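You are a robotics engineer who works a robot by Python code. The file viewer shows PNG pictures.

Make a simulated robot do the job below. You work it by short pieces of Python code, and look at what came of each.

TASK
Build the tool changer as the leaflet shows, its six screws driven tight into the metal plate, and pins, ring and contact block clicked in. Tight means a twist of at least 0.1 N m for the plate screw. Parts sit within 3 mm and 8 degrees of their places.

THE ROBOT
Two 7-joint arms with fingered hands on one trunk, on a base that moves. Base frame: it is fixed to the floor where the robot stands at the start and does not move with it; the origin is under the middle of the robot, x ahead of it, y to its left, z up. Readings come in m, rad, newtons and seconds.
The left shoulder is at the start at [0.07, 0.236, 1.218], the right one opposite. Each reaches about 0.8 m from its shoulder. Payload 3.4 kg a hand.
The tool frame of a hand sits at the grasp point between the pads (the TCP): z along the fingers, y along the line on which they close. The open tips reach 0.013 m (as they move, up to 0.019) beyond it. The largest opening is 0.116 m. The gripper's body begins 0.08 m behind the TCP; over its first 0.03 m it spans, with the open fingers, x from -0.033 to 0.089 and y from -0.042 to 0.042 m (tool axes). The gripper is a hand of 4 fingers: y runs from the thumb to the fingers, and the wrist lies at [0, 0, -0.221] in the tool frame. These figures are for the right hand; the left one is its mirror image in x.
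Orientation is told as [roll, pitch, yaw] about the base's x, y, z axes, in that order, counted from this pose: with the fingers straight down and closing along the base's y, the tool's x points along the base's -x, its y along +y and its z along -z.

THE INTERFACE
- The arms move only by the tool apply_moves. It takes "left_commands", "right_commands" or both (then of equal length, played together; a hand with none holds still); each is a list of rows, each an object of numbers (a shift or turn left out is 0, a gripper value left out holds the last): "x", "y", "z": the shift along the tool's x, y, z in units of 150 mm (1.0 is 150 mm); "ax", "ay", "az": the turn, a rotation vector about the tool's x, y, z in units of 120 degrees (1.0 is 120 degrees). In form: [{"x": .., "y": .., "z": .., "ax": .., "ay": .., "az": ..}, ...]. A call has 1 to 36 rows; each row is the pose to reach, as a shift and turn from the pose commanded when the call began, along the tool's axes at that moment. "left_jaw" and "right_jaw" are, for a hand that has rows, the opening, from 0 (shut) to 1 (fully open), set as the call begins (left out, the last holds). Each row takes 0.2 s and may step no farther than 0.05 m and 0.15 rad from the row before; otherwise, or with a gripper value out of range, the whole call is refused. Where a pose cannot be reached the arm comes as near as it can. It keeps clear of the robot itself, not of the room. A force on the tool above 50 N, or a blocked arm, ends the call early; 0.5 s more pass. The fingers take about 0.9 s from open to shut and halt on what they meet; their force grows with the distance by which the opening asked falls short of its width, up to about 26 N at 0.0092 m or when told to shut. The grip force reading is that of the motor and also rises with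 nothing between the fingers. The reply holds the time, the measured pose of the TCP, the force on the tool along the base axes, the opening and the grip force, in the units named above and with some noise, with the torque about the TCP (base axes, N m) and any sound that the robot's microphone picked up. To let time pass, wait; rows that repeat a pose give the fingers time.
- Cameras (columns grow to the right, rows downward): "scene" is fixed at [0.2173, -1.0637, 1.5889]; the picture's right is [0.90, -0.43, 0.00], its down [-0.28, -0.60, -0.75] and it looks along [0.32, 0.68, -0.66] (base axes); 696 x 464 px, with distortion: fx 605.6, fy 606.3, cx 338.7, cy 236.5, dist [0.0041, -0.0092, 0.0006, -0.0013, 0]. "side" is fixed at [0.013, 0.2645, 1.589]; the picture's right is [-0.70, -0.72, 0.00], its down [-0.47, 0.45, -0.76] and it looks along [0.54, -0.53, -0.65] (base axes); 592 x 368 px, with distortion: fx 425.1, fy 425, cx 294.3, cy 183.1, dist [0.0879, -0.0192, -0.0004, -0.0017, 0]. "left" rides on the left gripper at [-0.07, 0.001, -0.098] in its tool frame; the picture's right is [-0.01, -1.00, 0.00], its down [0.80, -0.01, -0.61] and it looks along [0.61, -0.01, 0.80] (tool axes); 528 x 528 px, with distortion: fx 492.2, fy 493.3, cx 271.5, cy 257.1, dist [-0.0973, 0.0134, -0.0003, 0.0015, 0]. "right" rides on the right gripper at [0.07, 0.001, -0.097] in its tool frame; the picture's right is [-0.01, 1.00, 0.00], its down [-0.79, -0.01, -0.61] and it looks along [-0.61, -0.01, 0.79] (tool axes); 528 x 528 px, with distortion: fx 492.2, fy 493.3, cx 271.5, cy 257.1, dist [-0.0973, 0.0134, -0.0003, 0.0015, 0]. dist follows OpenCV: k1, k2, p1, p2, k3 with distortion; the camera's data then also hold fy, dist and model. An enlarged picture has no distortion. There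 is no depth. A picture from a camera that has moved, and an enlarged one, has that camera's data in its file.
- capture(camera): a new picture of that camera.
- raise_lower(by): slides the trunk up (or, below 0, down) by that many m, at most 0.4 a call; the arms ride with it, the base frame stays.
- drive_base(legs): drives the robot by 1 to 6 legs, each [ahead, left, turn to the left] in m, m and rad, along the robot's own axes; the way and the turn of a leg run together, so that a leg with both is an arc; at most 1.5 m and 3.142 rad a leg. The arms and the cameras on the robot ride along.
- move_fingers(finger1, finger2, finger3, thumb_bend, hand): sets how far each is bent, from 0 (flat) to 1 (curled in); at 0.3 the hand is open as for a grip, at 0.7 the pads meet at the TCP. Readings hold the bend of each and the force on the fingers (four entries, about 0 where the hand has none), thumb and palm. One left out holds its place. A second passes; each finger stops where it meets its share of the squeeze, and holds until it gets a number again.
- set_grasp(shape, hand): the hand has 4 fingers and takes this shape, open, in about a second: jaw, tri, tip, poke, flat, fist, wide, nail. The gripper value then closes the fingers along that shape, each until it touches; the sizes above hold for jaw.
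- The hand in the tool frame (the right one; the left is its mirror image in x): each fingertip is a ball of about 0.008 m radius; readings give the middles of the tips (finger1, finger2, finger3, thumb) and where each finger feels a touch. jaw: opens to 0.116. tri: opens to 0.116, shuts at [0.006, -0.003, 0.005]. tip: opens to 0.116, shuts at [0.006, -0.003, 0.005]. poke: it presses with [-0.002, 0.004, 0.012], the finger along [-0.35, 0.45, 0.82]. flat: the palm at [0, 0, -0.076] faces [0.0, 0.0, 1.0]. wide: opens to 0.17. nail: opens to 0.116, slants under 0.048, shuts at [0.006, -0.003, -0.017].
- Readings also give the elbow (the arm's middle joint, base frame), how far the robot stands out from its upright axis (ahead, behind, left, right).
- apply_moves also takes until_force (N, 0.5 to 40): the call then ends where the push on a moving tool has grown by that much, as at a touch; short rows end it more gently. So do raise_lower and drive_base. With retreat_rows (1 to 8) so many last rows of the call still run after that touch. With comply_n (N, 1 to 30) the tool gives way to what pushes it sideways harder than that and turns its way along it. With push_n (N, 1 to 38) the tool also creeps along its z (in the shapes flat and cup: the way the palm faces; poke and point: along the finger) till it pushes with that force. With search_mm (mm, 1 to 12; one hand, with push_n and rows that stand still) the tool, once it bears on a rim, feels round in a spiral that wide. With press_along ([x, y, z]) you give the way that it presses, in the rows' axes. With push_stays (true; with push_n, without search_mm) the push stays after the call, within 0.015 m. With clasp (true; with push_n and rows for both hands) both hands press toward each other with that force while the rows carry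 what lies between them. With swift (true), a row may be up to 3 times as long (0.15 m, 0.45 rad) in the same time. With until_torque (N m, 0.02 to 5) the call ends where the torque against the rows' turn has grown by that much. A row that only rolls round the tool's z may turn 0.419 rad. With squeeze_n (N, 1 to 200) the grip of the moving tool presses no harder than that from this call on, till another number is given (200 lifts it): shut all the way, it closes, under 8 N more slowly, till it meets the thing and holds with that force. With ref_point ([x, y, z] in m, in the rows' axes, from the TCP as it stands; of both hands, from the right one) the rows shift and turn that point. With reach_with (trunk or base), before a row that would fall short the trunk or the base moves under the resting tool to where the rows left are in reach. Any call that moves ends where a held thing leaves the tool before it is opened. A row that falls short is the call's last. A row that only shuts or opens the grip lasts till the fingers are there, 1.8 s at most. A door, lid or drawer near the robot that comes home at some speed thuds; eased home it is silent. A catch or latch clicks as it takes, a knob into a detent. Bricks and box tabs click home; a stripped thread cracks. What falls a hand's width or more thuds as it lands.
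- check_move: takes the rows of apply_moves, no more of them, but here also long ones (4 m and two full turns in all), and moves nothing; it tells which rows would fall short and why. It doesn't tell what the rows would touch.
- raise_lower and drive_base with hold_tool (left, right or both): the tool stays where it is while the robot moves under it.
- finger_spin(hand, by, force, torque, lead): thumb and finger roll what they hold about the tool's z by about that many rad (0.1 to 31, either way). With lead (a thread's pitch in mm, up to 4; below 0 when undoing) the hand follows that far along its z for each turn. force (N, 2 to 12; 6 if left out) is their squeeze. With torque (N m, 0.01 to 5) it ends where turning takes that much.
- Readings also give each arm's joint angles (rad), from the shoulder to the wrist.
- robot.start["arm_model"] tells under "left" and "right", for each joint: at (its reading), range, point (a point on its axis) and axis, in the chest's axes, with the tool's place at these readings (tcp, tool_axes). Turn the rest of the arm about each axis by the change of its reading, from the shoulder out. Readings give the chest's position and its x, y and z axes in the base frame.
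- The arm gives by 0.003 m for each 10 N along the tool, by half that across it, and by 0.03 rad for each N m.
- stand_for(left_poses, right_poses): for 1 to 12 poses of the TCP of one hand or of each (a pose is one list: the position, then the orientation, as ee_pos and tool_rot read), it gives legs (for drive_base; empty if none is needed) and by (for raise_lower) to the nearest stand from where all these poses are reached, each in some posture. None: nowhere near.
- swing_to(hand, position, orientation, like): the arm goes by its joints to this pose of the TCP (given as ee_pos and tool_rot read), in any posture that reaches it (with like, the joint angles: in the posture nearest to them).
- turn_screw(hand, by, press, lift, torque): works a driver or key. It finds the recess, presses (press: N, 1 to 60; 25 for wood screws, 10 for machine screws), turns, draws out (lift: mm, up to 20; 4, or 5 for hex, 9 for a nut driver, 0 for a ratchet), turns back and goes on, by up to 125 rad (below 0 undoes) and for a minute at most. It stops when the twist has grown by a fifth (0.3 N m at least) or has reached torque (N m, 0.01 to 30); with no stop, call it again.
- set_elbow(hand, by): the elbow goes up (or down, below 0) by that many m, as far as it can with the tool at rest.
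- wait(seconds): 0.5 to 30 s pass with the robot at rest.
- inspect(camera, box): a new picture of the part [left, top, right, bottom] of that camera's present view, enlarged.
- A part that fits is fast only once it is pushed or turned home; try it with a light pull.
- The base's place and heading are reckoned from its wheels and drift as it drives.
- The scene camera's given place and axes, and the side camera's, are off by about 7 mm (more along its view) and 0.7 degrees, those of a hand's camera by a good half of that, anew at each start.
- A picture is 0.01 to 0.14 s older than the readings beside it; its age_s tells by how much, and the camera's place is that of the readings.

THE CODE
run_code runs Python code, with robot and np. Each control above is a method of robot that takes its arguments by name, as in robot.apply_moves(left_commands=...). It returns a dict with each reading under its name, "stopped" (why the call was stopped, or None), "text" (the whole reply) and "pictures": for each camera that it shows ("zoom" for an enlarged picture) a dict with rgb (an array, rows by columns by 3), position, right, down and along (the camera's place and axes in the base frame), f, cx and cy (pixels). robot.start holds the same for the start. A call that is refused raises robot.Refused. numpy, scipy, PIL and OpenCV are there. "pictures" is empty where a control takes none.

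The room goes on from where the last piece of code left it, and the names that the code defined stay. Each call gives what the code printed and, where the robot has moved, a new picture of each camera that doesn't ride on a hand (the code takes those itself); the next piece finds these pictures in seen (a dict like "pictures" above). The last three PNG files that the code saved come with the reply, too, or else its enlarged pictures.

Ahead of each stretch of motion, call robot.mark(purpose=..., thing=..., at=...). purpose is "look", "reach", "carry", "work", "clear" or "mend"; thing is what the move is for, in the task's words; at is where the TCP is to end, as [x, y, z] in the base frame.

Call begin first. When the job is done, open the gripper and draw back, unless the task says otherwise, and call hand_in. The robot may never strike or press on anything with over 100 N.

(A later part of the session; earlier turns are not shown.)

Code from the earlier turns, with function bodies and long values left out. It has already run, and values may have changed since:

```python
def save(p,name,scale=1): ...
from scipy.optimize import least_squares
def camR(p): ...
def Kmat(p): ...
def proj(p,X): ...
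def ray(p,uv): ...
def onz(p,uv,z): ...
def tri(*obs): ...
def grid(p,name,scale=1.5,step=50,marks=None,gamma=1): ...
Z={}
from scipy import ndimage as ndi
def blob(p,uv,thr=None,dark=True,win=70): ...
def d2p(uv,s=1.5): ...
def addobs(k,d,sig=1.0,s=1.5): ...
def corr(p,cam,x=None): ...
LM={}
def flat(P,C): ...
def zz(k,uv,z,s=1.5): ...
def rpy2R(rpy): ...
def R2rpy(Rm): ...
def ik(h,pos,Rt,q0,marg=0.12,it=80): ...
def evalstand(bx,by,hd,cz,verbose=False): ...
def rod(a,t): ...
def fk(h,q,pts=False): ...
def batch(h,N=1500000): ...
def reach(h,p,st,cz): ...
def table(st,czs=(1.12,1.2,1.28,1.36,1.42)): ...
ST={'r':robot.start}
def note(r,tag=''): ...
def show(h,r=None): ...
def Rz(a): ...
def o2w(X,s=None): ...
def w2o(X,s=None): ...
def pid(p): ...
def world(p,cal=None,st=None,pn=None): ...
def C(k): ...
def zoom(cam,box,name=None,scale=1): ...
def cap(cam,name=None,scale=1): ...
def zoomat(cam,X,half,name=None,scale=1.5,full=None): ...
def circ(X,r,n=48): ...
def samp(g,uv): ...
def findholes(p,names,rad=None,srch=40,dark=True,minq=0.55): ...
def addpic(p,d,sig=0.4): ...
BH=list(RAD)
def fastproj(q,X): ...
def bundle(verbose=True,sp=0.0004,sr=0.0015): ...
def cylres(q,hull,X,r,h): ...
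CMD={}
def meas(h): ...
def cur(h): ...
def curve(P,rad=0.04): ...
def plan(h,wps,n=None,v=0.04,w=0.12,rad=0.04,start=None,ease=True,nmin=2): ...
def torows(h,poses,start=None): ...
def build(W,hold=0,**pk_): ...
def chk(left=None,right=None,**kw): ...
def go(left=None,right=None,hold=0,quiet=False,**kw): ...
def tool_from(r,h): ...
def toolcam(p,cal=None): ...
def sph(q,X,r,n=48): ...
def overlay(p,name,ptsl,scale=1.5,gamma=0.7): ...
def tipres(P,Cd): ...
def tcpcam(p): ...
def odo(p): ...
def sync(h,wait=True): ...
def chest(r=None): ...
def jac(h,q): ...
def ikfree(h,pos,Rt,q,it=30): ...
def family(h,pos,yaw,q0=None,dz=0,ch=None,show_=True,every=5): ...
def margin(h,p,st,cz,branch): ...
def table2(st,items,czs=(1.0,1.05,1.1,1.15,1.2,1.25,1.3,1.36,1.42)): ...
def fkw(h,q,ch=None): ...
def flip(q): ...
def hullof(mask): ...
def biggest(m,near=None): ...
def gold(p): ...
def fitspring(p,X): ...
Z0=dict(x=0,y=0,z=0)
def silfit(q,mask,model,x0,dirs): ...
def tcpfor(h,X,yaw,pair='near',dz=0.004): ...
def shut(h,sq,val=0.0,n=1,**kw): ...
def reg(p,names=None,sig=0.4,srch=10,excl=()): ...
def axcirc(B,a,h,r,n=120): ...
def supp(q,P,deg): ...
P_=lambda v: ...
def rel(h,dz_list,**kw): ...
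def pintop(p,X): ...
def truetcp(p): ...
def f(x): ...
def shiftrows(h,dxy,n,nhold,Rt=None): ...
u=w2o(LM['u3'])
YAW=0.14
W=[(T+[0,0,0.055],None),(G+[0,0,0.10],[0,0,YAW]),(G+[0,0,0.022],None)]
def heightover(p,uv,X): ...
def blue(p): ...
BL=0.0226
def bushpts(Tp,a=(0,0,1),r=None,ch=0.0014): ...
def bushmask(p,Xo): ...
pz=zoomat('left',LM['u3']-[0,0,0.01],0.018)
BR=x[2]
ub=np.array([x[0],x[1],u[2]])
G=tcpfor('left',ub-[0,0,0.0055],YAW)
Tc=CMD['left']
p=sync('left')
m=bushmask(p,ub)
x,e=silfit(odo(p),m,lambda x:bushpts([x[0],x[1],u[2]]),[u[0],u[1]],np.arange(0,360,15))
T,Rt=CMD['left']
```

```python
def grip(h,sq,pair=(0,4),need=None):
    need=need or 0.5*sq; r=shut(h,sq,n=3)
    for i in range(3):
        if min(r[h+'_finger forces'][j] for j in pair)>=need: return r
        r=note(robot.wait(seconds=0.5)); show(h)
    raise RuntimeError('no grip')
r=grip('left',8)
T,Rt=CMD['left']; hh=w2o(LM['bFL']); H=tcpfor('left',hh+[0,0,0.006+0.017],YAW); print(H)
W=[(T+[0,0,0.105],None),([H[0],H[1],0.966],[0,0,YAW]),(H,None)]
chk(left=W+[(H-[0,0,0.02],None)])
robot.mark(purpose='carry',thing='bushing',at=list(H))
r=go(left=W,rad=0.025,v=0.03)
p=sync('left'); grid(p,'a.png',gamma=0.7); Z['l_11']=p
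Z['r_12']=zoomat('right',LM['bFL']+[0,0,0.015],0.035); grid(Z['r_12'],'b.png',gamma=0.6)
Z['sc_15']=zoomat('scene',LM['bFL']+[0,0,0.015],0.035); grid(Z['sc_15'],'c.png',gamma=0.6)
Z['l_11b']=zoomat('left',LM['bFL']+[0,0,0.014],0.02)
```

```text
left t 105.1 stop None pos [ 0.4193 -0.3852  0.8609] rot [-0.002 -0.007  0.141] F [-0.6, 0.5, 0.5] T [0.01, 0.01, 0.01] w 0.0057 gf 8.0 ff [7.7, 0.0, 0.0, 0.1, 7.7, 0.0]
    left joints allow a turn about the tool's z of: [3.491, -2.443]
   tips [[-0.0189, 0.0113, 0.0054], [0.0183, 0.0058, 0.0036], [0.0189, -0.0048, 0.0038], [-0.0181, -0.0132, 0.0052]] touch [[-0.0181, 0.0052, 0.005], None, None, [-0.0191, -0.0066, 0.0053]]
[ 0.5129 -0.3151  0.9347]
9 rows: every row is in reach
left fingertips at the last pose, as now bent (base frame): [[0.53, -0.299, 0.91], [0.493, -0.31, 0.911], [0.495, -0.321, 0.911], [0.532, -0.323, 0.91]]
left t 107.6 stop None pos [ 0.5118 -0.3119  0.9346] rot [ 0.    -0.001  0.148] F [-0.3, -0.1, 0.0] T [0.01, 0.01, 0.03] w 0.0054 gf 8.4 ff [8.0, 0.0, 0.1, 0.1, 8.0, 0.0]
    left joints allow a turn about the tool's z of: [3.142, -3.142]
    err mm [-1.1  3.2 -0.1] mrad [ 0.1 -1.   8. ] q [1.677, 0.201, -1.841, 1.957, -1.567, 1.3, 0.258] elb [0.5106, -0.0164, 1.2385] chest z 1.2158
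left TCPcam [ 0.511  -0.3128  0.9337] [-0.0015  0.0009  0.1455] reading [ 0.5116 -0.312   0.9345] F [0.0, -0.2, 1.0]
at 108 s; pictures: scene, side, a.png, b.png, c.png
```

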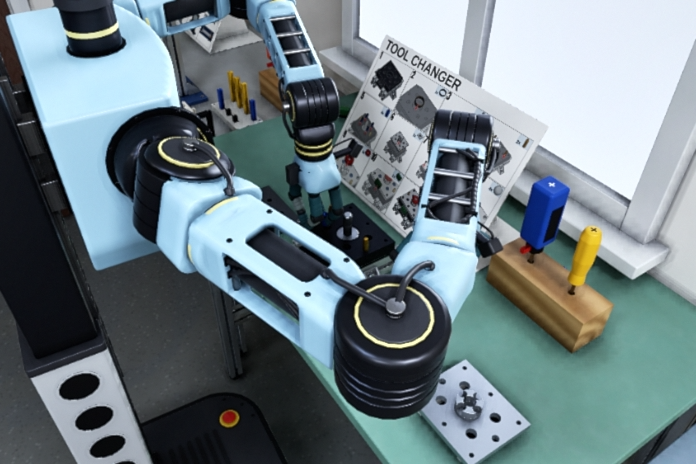

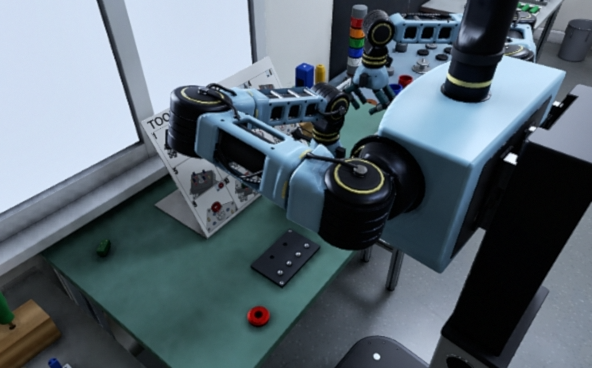

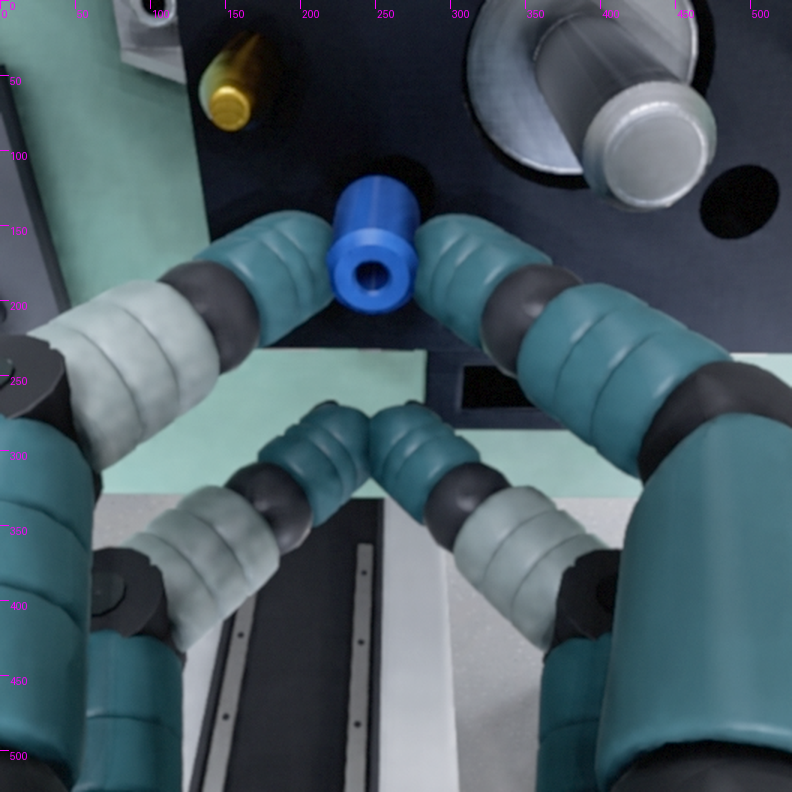

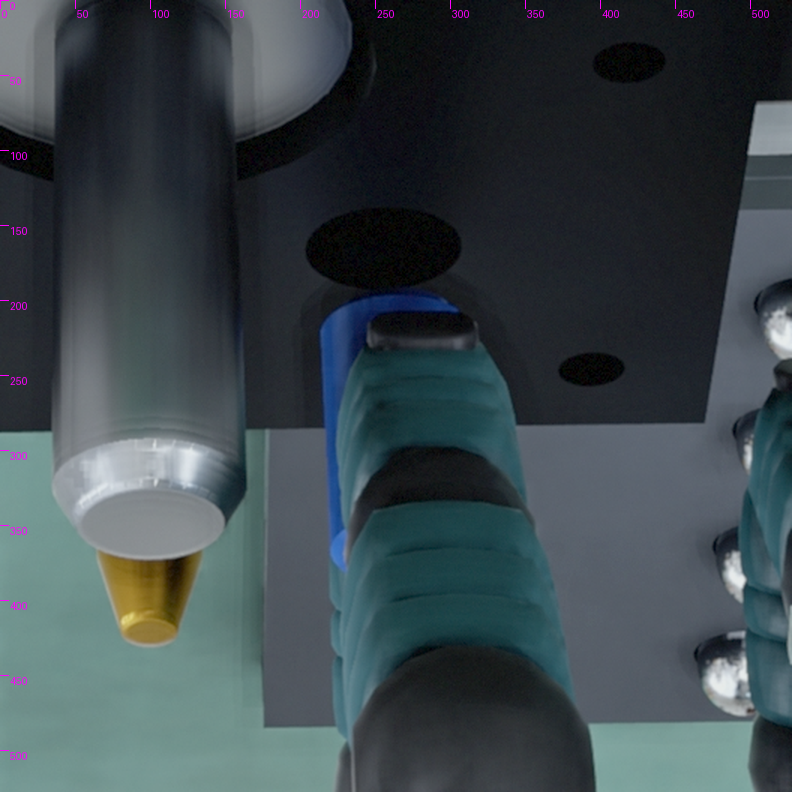

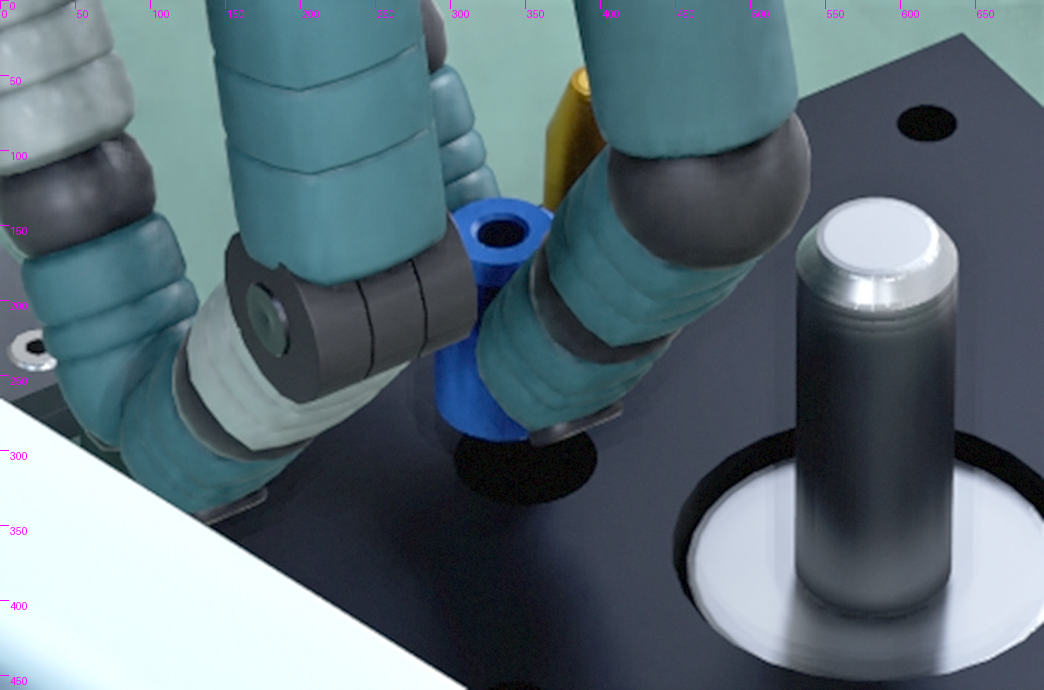

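```python
addobs('l_11',dict(rodTop=(656,154),pinLtop=(230,107)),sig=0.6); addobs('r_12',dict(rodTop=(152,524),pinLtop=(149,629)),sig=1); addobs('sc_15',dict(rodTop=(877,235)),sig=0.7); addobs('sc_14',dict(rodTop=(523,254),pinLtop=(360,163),pinRtop=(701,495)),sig=0.6)
reg(Z['l_11'],excl=['bFL','pL','pR']); reg(Z['r_12'],excl=['pL','pR']); reg(Z['sc_15'],excl=['pL','bFL','pR']); bundle(False,sp=0.0007); hh=w2o(LM['bFL'])
print('rod',w2o(LM['rodTop'])-w2o(LM['c']),'pinL',w2o(LM['pinLtop'])-w2o(LM['pL']))
ql,qr,qs=odo(Z['l_11b']),odo(Z['r_12']),odo(Z['sc_15'])
hull=hullof(bushmask(Z['l_11b'],hh+[0,0,0.03])); degs=[60,75,90,105,120,215,230,250,270,290,310,325]
def f(x):
    Tp=x[:3]; a=[x[3],x[4],1]; P=bushpts(Tp,a)
    return np.array([supp(ql,P,d)-(hull@[np.cos(np.radians(d)),np.sin(np.radians(d))]).max()-0.5 for d in degs]+list(proj(qs,Tp)[0]-d2p((501,230)))+[supp(qs,P,90)-P_(441),-supp(qs,P,180)-P_(435),-supp(qr,P,180)-P_(321),-supp(qr,P,270)-P_(293)])
s=least_squares(f,[*hh[:2],0.936,0,0],x_scale=1e-3); a=np.array([s.x[3],s.x[4],1]); Bm=s.x[:3]-a/np.linalg.norm(a)*BL; print(s.x,s.fun.round(1),'bottom',Bm,'hole',hh)
overlay(Z['l_11b'],'a.png',[proj(ql,circ(hh,0.0073)),proj(ql,bushpts(s.x[:3],a)[::3])],gamma=0.5)
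CMD['left']=truetcp(Z['l_11']); T,Rt=CMD['left']; off=Bm-T; print(T,Rt.T@(s.x[:3]-T))
```

```text
left ['bFR']
right ['sFL', 'bFL', 'sFM']
scene ['sBL']
rod [0.0003 0.0005 0.04  ] pinL [ 0.0008 -0.0011  0.0248]
[ 0.5303 -0.3099  0.9362 -0.0186 -0.0113] [ 1.5  0.3 -1.4 -2.4 -2.9 -0.6 -0.6 -0.9  0.  -0.5 -0.5 -0.7 -2.4 -0.5 -3.7 -5.  -1.8  0.2] bottom [ 0.5308 -0.3096  0.9136] hole [ 0.5318 -0.3124  0.9076]
[ 0.5107 -0.3123  0.9338] [-0.0198 -0.0005 -0.0024]
at 108 s; pictures: a.png
```

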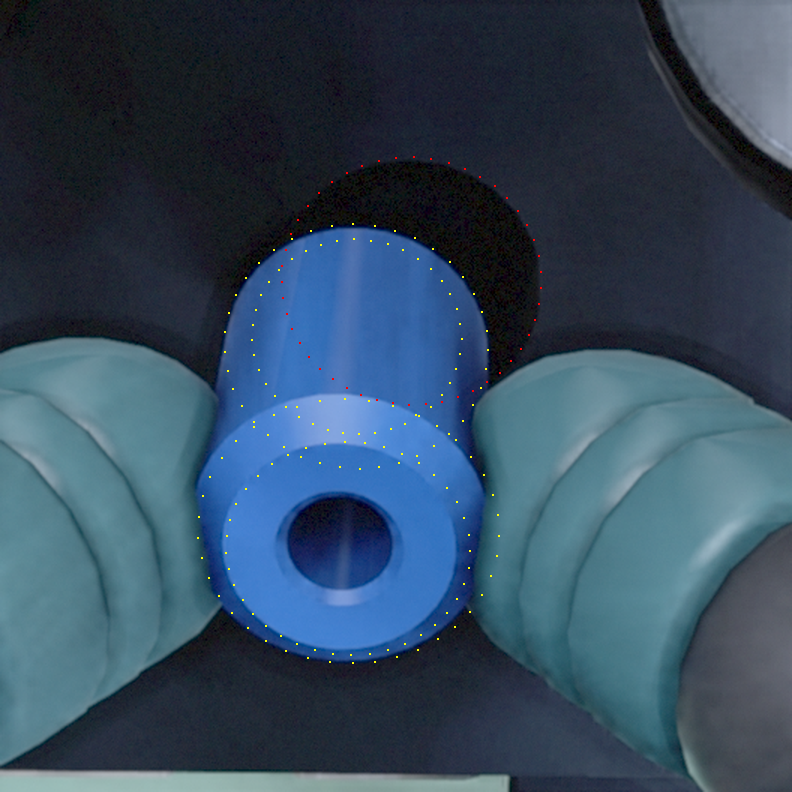

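```python
BR=0.007
A=np.array([hh[0]+0.0002,hh[1]-0.0002,0.9095])-off
r=go(left=[(A,None)],v=0.003,ease=False); Tc=CMD['left']
note(robot.wait(seconds=0.5))
def relook(h,hole,names=None,name='a.png',excl=()):
    p=cap(h); d=findholes(p,[n for n in (names or BH) if n not in excl],srch=10,minq=0.6)
    pz=zoomat(h,LM[hole]+[0,0,0.012],0.02,full=p); return p,pz,d
p,pz,d=relook('left','bFL',excl=['bFL','pL','pR']); print(list(d))
grid(pz,'a.png',gamma=0.5); grid(zoomat('scene',LM['bFL']+[0,0,0.012],0.025),'b.png',gamma=0.6); grid(zoomat('right',LM['bFL']+[0,0,0.012],0.025),'c.png',gamma=0.6)
```

```text
left t 109.0 stop None pos [ 0.5132 -0.3155  0.9305] rot [ 0.    -0.001  0.146] F [0.6, 0.0, 0.3] T [0.01, 0.01, 0.01] w 0.0054 gf 8.4 ff [8.0, 0.1, 0.0, 0.1, 8.1, 0.1]
    left joints allow a turn about the tool's z of: [3.142, -3.142]
    err mm [ 1.3 -0.2  0.8] mrad [ 1.3 -1.2  0.4] q [1.669, 0.187, -1.847, 1.937, -1.574, 1.295, 0.253] elb [0.5104, -0.0189, 1.2342] chest z 1.2158
['bFR']
at 109 s; pictures: scene, side, a.png, b.png, c.png
```

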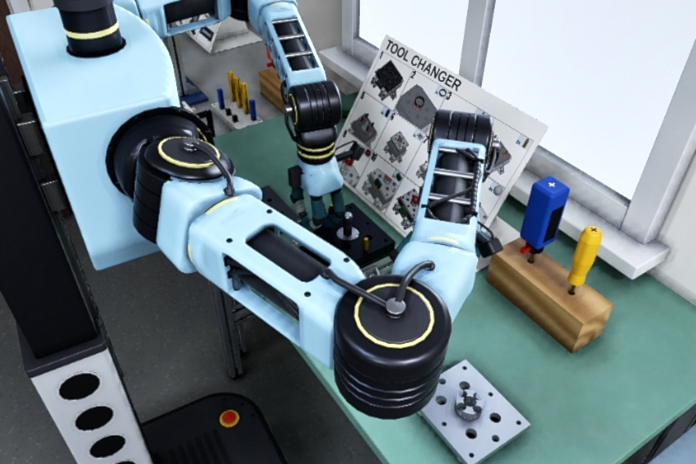

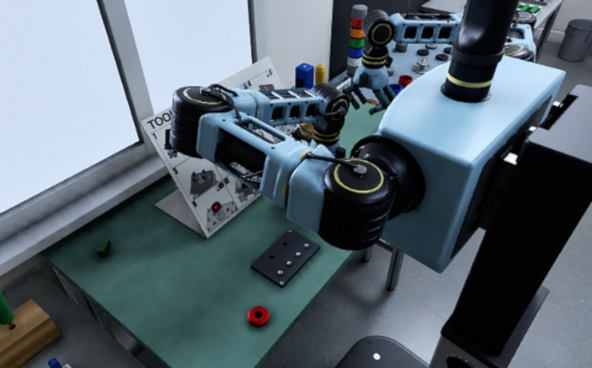

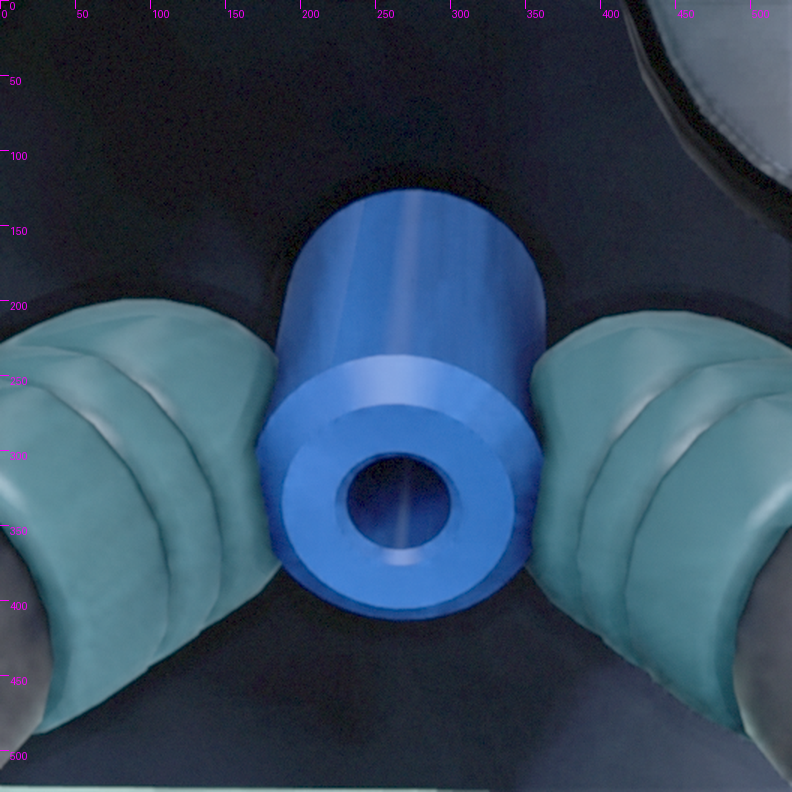

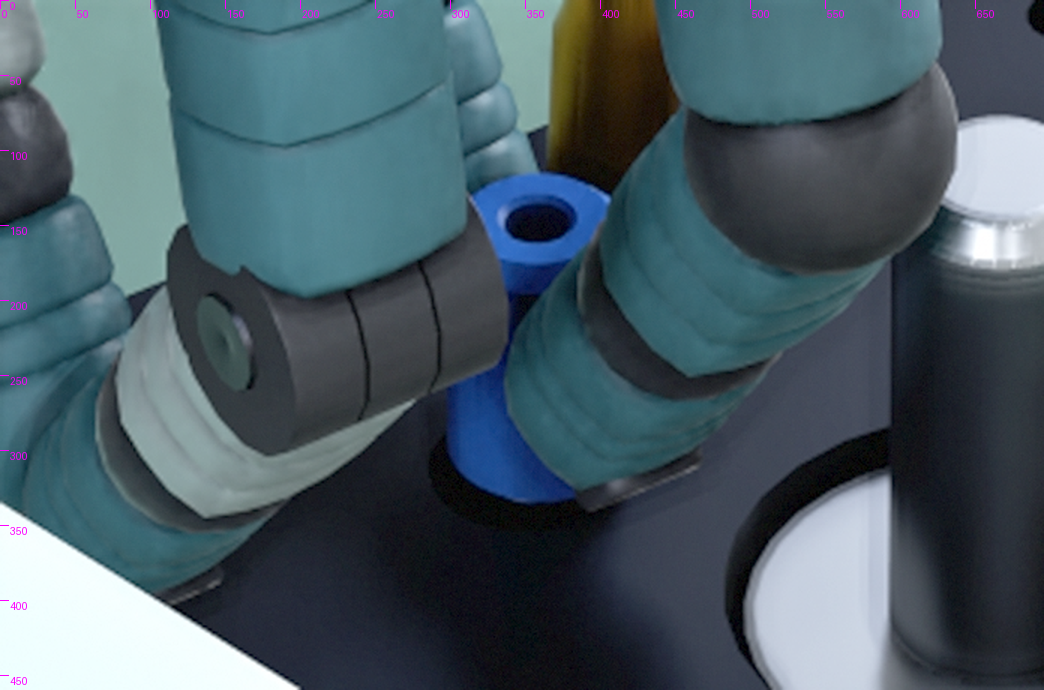

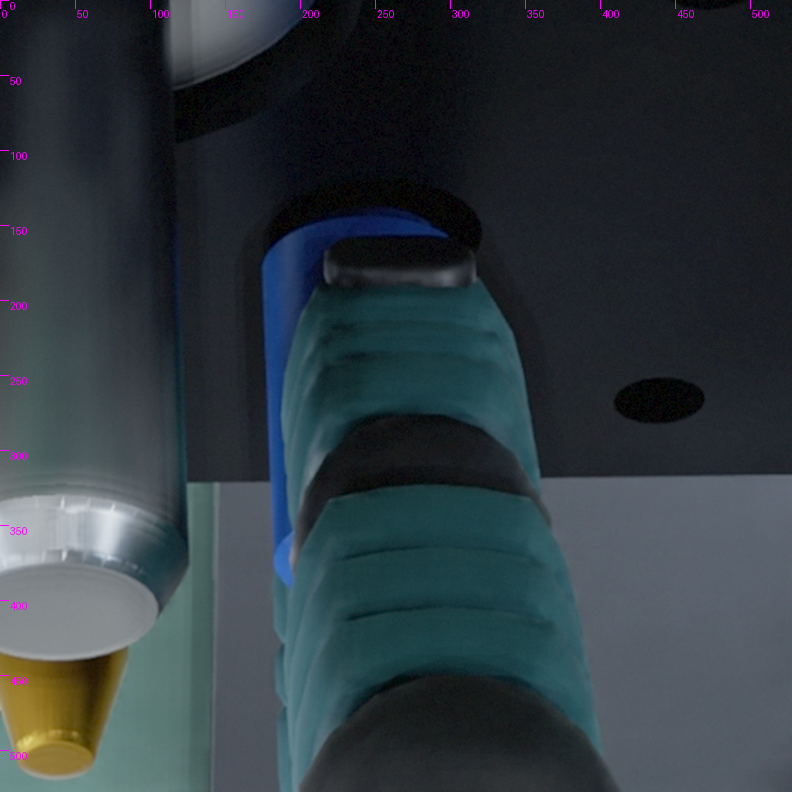

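```python
T,Rt=CMD['left']
r=go(left=[(T+[-0.0005,0.0007,-0.002],None),(T+[-0.0005,0.0007,-0.013],None)],v=0.0025,rad=0.002,ease=False,until_force=4)
p=sync('left',False); print('bottom at',CMD['left'][0]+off,'hole',hh); print(ST['r'].get('left_touch'))
Z['sc_16']=zoomat('scene',LM['bFL']+[0,0,0.012],0.025); grid(Z['sc_16'],'b.png',gamma=0.6)
```

```text
left t 111.4 stop stopped in row 6 (left hand): the force on the tool changed by as much as was asked; the commanded pose now lies on the row's line, as far along as the tool got pos [ 0.5129 -0.3148  0.9231] rot [ 0.    -0.003  0.148] F [-1.1, 0.6, 1.7] T [0.0, -0.02, -0.01] w 0.0054 gf 7.7 ff [10.2, 0.1, 0.0, 0.1, 8.4, 0.0]
    left joints allow a turn about the tool's z of: [3.142, -2.793] | stopped in row 6 (left hand): the force on the tool changed by as much as was asked; the commanded pose now lies on the row's line, as far along as the tool got
    err mm [ 1.5 -0.2  6.4] mrad [ 1.6 -3.2  2.4] q [1.655, 0.18, -1.862, 1.93, -1.593, 1.283, 0.257] elb [0.5154, -0.0204, 1.2308] chest z 1.2154
left TCPcam [ 0.5114 -0.3151  0.9212] [-0.0002 -0.001   0.1464] reading [ 0.5129 -0.3148  0.9231] F [-1.1, 0.6, 1.7]
bottom at [ 0.5315 -0.3124  0.901 ] hole [ 0.5318 -0.3124  0.9076]
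[[-0.0194, 0.0073, 0.0057], None, None, [-0.0191, -0.0071, 0.0058]]
at 111 s; pictures: scene, side, b.png
```

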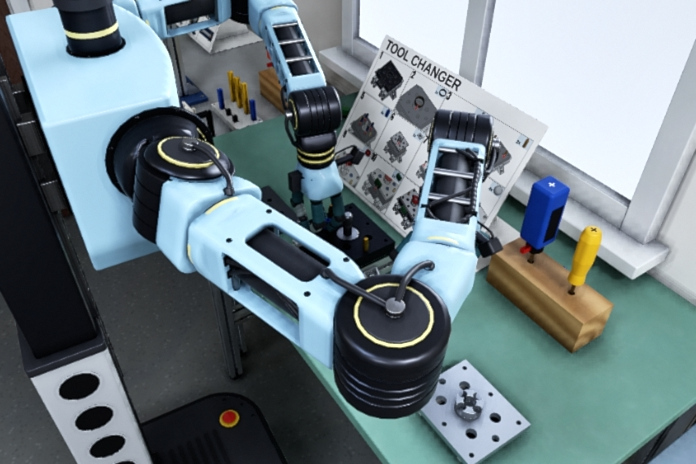

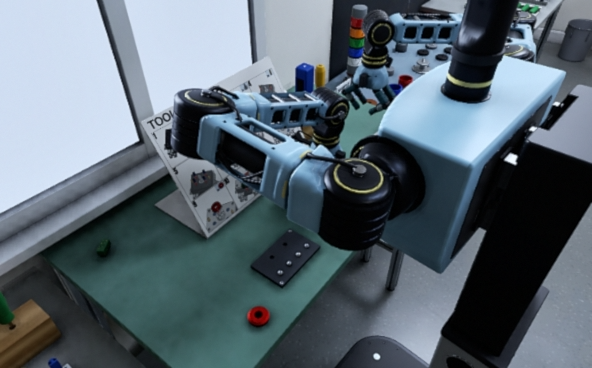

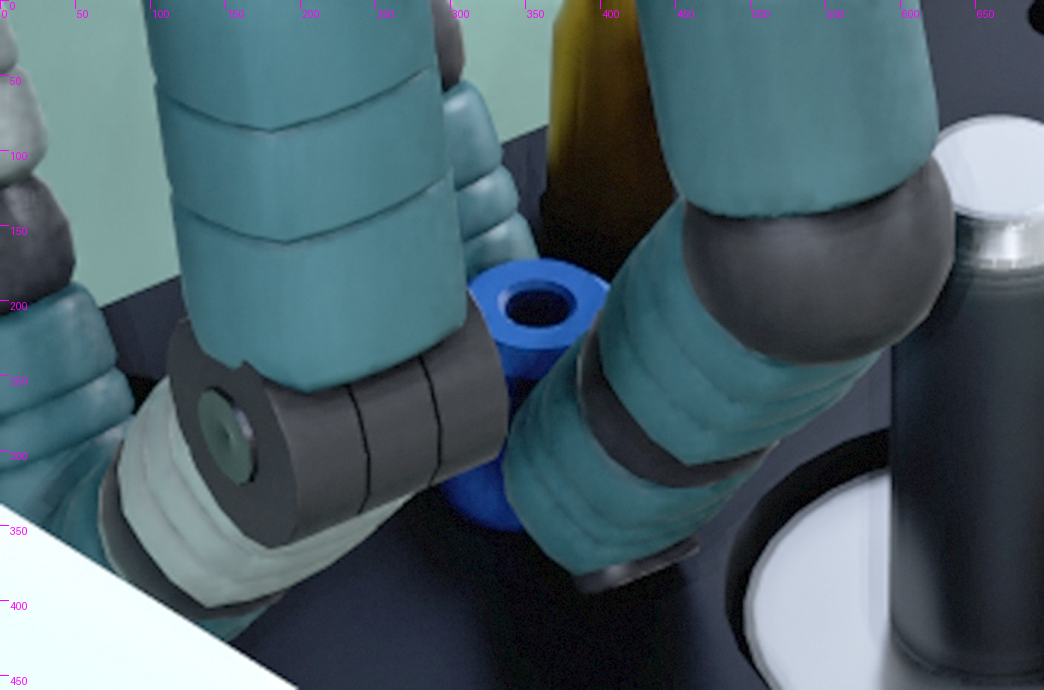

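```python
print(heightover(Z['sc_16'],d2p((539,304)),hh))
robot.mark(purpose='clear',thing='bushing',at=list(CMD['left'][0]))
r=note(robot.apply_moves(left_commands=[Z0],left_jaw=0.19),'open'); show('left')
Z['sc_16']=zoomat('scene',LM['bFL']+[0,0,0.012],0.025); grid(Z['sc_16'],'b.png',gamma=0.6)
Z['l_12']=zoomat('left',LM['bFL']+[0,0,0.012],0.02); grid(Z['l_12'],'a.png',gamma=0.6)
```

```text
(np.float64(0.016), array([-11.7,   0.2]))
left t 112.8 stop None pos [ 0.513  -0.3151  0.9226] rot [ 0.    -0.001  0.146] F [-0.4, 0.1, 0.3] T [-0.02, 0.02, 0.0] w 0.0219 gf 0.0 ff [0.4, 0.0, 0.0, 0.1, 0.1, 0.0]
    left joints allow a turn about the tool's z of: [3.142, -2.793]
at 113 s; pictures: scene, side, b.png, a.png
```

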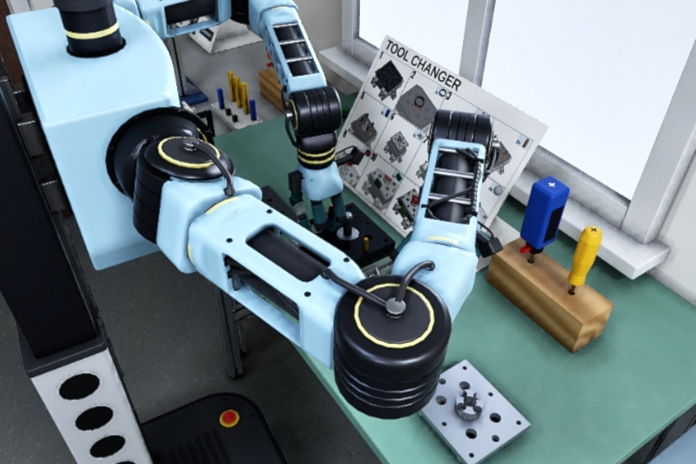

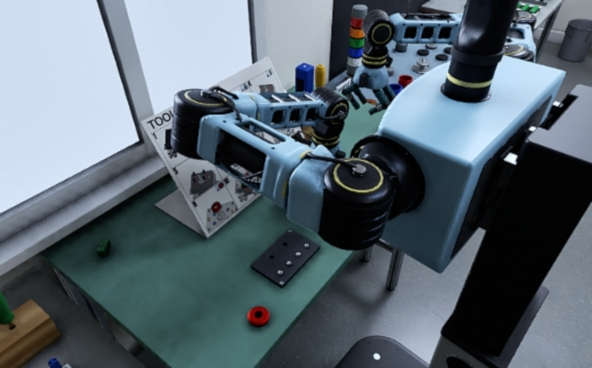

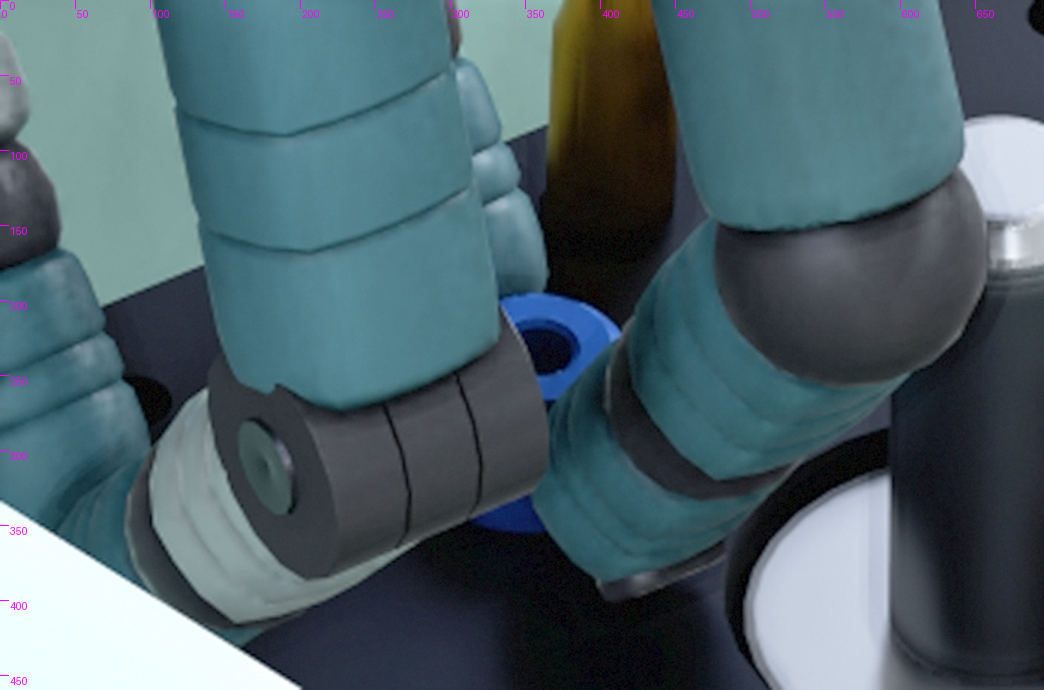

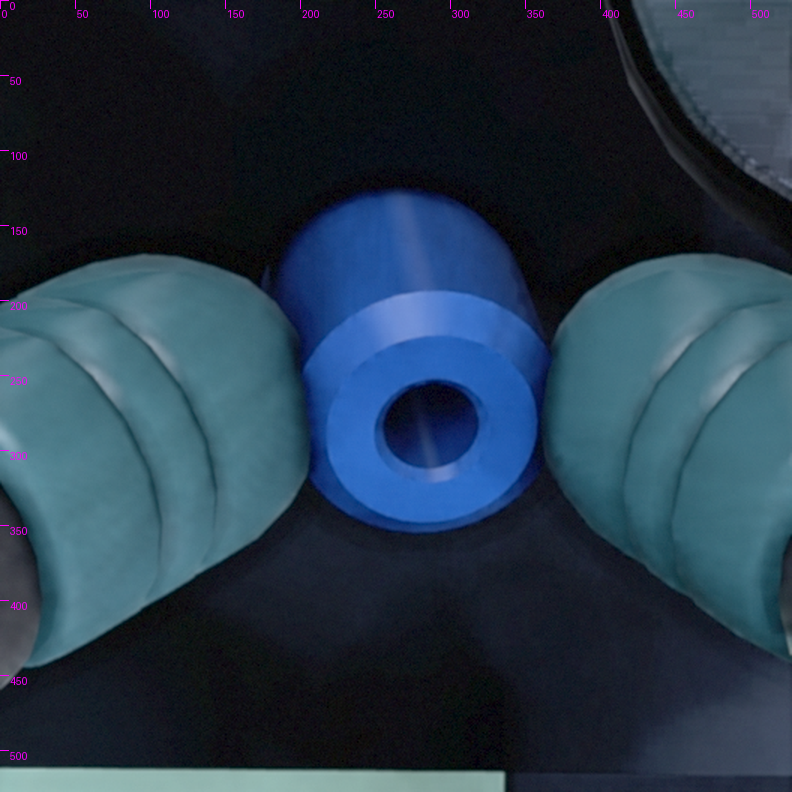

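```python
r=note(robot.apply_moves(left_commands=[Z0]*2,left_jaw=0.23),'open'); show('left'); print(r['left_fingertips'])
Z['l_12']=zoomat('left',LM['bFL']+[0,0,0.012],0.025); grid(Z['l_12'],'a.png',gamma=0.6)
```

```text
left t 113.7 stop None pos [ 0.513 -0.315  0.923] rot [-0.002 -0.001  0.148] F [-0.1, -0.8, 0.9] T [0.02, -0.02, 0.01] w 0.0271 gf 0.0 ff [0.1, 0.2, 0.2, 0.0, 0.6, 0.0]
    left joints allow a turn about the tool's z of: [3.142, -2.793]
[[-0.0189, 0.0206, 0.0052], [0.0189, 0.0209, 0.0051], [0.0185, -0.0214, 0.0049], [-0.0186, -0.0215, 0.0047]]
at 114 s; pictures: scene, side, a.png
```

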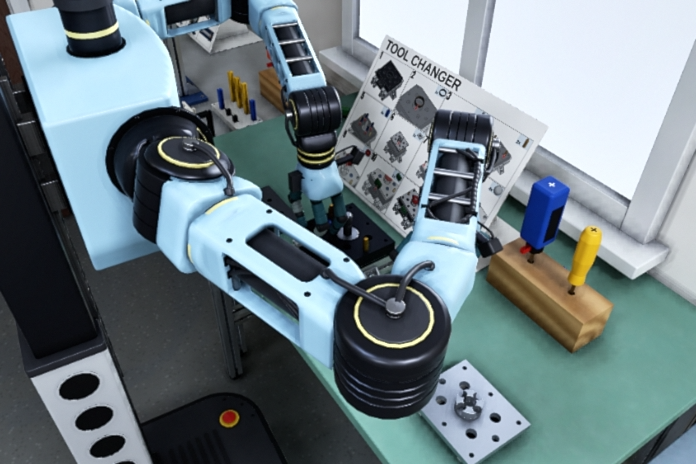

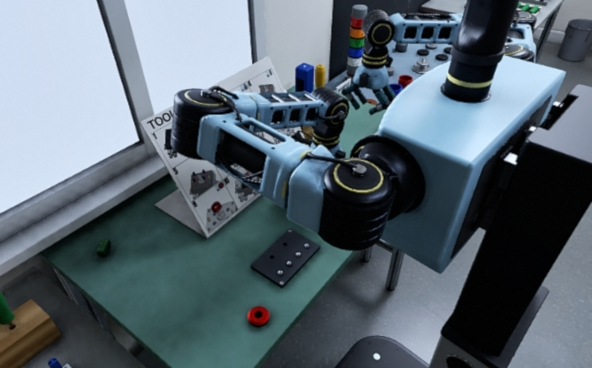

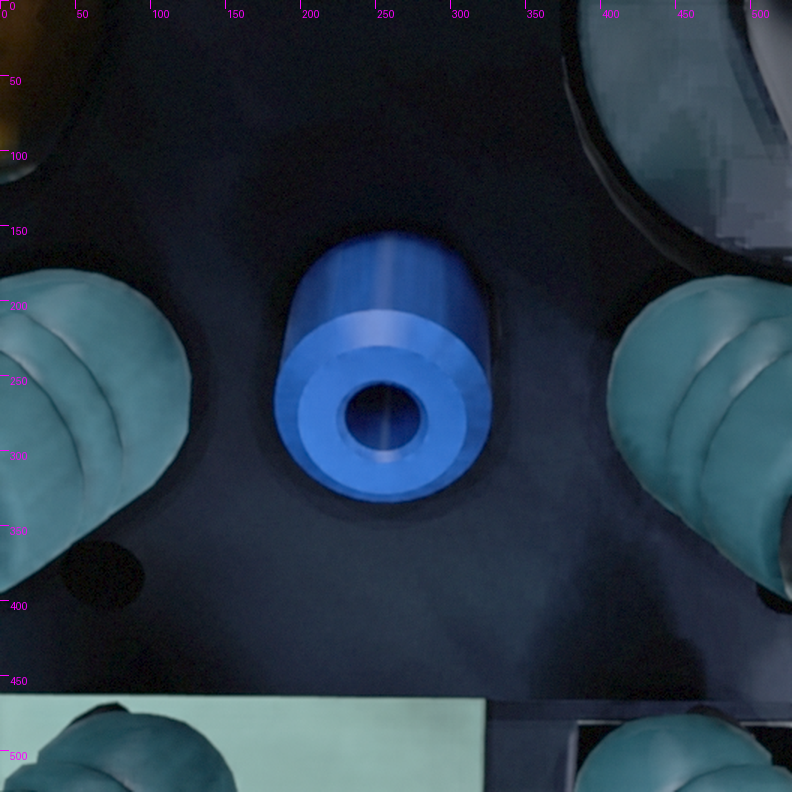

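```python
u=w2o(LM['u1']); YAW=1.71; G=tcpfor('right',u-[0,0,0.005],YAW,'far'); print(u,G)
robot.mark(purpose='reach',thing='bushing',at=list(G))
r=note(robot.set_grasp(shape='tip',hand='right'),'tip')
CMD['left']=(np.array([0.512,-0.315,0.922]),rpy2R([0,0,0.146])); CMD['right']=truetcp(Z['r_12']); print(CMD['right'][0])
T=CMD['left'][0]
WL=[(T+[0,0,0.075],None),([0.50,-0.14,1.0],[0,0,1.5])]; WR=[(G+[0,0,0.09],[0,0,YAW]),(G+[0,0,0.024],None)]
chk(left=WL,right=WR+[(G,None)],w=0.135)
r=go(left=WL,right=WR,w=0.135,rad=0.03,right_jaw=0.23,squeeze_n=200)
p=sync('right'); sync('left',False); grid(p,'a.png',gamma=0.8); Z['r_13']=p
Z['l_13']=zoomat('left',LM['c']+[0,0,0.01],0.07); grid(Z['l_13'],'b.png',gamma=0.6)
print(ST['r']['right_fingertips'])
```

```text
[ 0.5895 -0.4755  0.8623] [ 0.5921 -0.4943  0.8613]
[ 0.5901 -0.5668  0.9943]
14 rows: every row is in reach
left fingertips at the last pose, as now bent (base frame): [[0.482, -0.12, 0.995], [0.479, -0.158, 0.995], [0.521, -0.161, 0.995], [0.525, -0.123, 0.995]]
right fingertips at the last pose, as now bent (base frame): [[0.53, -0.521, 0.856], [0.525, -0.483, 0.856], [0.652, -0.465, 0.856], [0.657, -0.503, 0.856]]
left t 118.2 stop None pos [ 0.5006 -0.1389  1.0007] rot [0.006 0.002 1.499] F [-0.5, -0.4, 0.5] T [0.0, -0.02, -0.02] w 0.0264 gf 0.0 ff [0.0, 0.1, 0.0, 0.0, 0.0, 0.0]
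    left joints allow a turn about the tool's z of: [4.189, -1.745] | right joints allow a turn about the tool's z of: [5.236, -0.873]
    err mm [0.6 1.1 0.7] mrad [-1.6  6.1 -1. ] q [1.873, 0.916, -1.843, 2.379, -1.463, 1.417, 1.297] elb [0.412, 0.1533, 1.2602] chest z 1.2166
right t 118.2 stop None pos [ 0.5899 -0.4934  0.886 ] rot [0.003 0.004 1.711] F [0.0, -0.8, 0.0] T [-0.01, -0.02, 0.01] w 0.026 gf 0.0 ff [0.0, 0.1, 0.1, 0.0, 0.0, 0.1]
    left joints allow a turn about the tool's z of: [4.189, -1.745] | right joints allow a turn about the tool's z of: [5.236, -0.873]
    err mm [-2.2  0.9  0.7] mrad [-4.4  2.4  1. ] q [1.096, 1.058, -1.408, 2.094, 1.243, -1.471, -2.185] elb [0.4283, -0.7447, 1.1468] chest z 1.2166
right TCPcam [ 0.5912 -0.4924  0.8848] [0.0013 0.003  1.7102] reading [ 0.59   -0.4935  0.8861] F [-1.2, 0.0, 0.8]
left TCPcam [ 0.5012 -0.1397  0.9984] [0.0053 0.0039 1.4966] reading [ 0.5007 -0.1389  1.0006] F [-0.1, 0.1, -0.3]
[[0.0193, 0.0208, 0.0052], [-0.0198, 0.0209, 0.005], [-0.0181, -0.0207, 0.0051], [0.0191, -0.0212, 0.0055]]
at 119 s; pictures: scene, side, a.png, b.png
```

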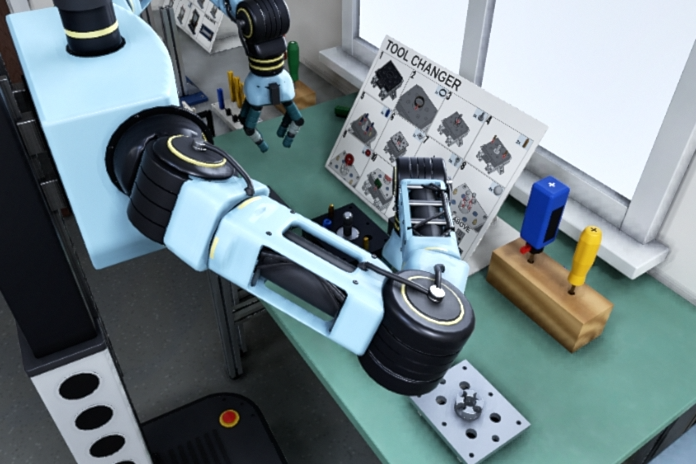

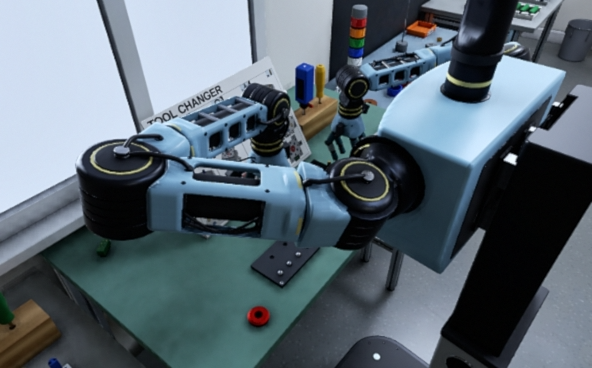

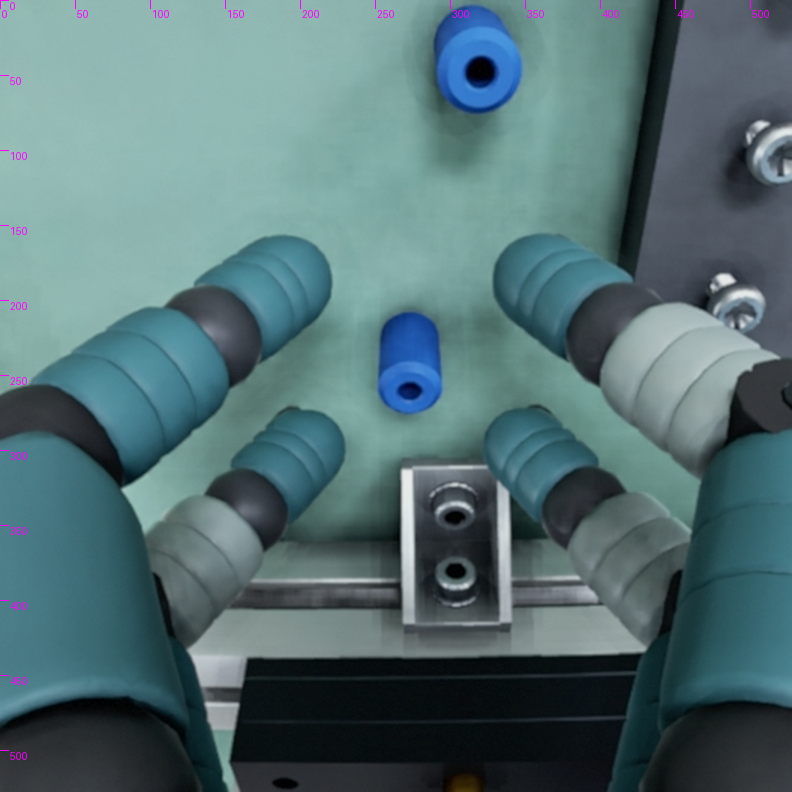

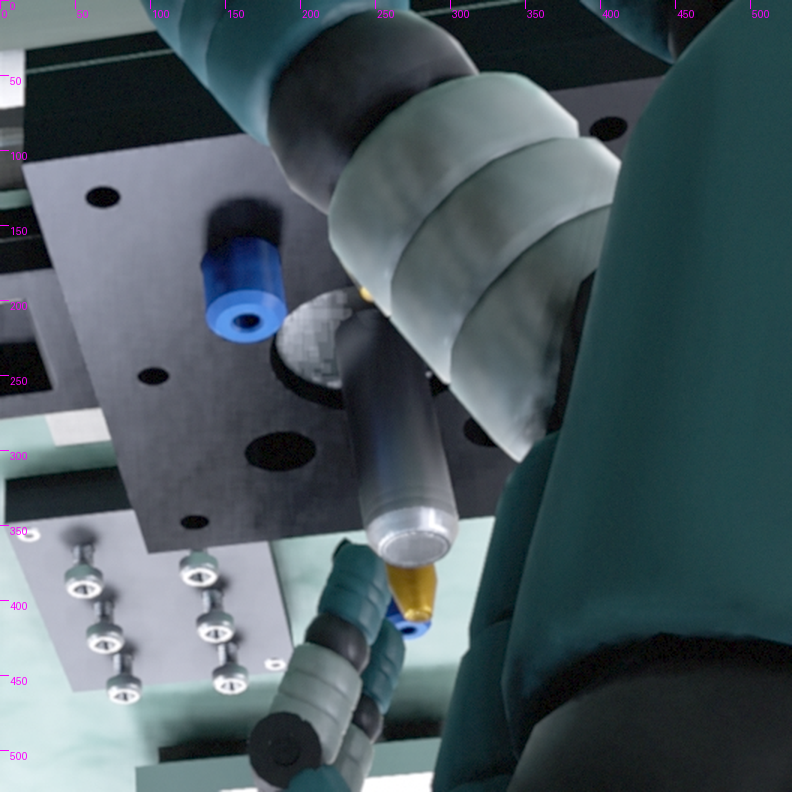

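```python
addobs('r_13',dict(u1=(409,390),u2=(480,71)),sig=0.5); addobs('l_13',dict(rodTop=(412,547)),sig=1); reg(Z['l_13'],excl=['pL','pR','bFL','bBL','bBR'],srch=16); bundle(sp=0.0007)
print('bushing 1 height',heightover(Z['l_13'],d2p((247,320)),w2o(LM['bFL'])))
CMD['right']=truetcp(Z['r_13']); u=w2o(LM['u1']); u2=onz(odo(Z['r_13']),d2p((409,390)),u[2]); print(u,u2)
G=tcpfor('right',u2-[0,0,0.005],YAW,'far',dz=0.005); print(G,CMD['right'][0])
r=go(right=[(G,[0,0,YAW])],v=0.012); Tc=CMD['right']
p=sync('right'); grid(p,'b.png'); m=bushmask(p,u); x,e=silfit(odo(p),m,lambda x:bushpts([x[0],x[1],u[2]]),[u[0],u[1]],np.arange(0,360,15)); T,Rt=CMD['right']; print('in tool',Rt.T@(np.r_[x,u[2]]-T),e); CMD['right']=Tc
```

```text
left ['sBL', 'sFL', 'sFM', 'bFR', 'sFR']
scene [-3.4152 -4.6203 -5.8938 -7.4006  4.9892  4.2417] sd [1.5 1.1 1.2 1.  1.3 1.2]
side [-1.6878 -2.0232 -4.8844 -4.7215  1.7168 -1.2576] sd [1.4 1.3 1.3 1.2 1.4 1.2]
left [ 5.1547 -2.7165 -1.1917  2.7522 -6.5906 -0.5568] sd [0.3 0.4 0.5 1.2 1.2 1.1]
right [-1.3846 -4.0155 -9.5787  1.4989 -0.2983  1.5559] sd [0.3 0.3 0.5 1.  1.  1. ]
stand {1: array([ 0.0068, -0.0048,  0.0003])} centre(odom) [ 0.558  -0.3401  0.9077]
pose noise rms [0.4767 0.3902 0.3603 0.5117 0.531  0.5023]
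bad []
bushing 1 height (np.float64(0.0122), array([-0.5,  0.1]))
[ 0.5895 -0.4755  0.8623] [ 0.5896 -0.4755  0.8623]
[ 0.5922 -0.4944  0.8623] [ 0.5913 -0.4928  0.8849]
right t 120.0 stop None pos [ 0.5921 -0.4951  0.862 ] rot [ 0.001 -0.001  1.708] F [-0.1, 0.6, -1.3] T [-0.01, -0.02, -0.03] w 0.026 gf 0.1 ff [0.0, 0.0, 0.0, 0.0, 0.1, 0.0]
    right joints allow a turn about the tool's z of: [5.585, -0.698]
    err mm [-0.1 -0.7 -0.3] mrad [ 0.9  1.1 -2. ] q [1.056, 1.049, -1.429, 2.058, 1.201, -1.417, -2.201] elb [0.4254, -0.7446, 1.1422] chest z 1.2166
right TCPcam [ 0.5931 -0.4945  0.8624] [-0.0007 -0.0031  1.7114] reading [ 0.5921 -0.495   0.8621] F [-0.3, 0.2, -0.1]
in tool [-0.0192  0.0009  0.0002] 0.43500654239318237
at 120 s; pictures: scene, side, b.png
```

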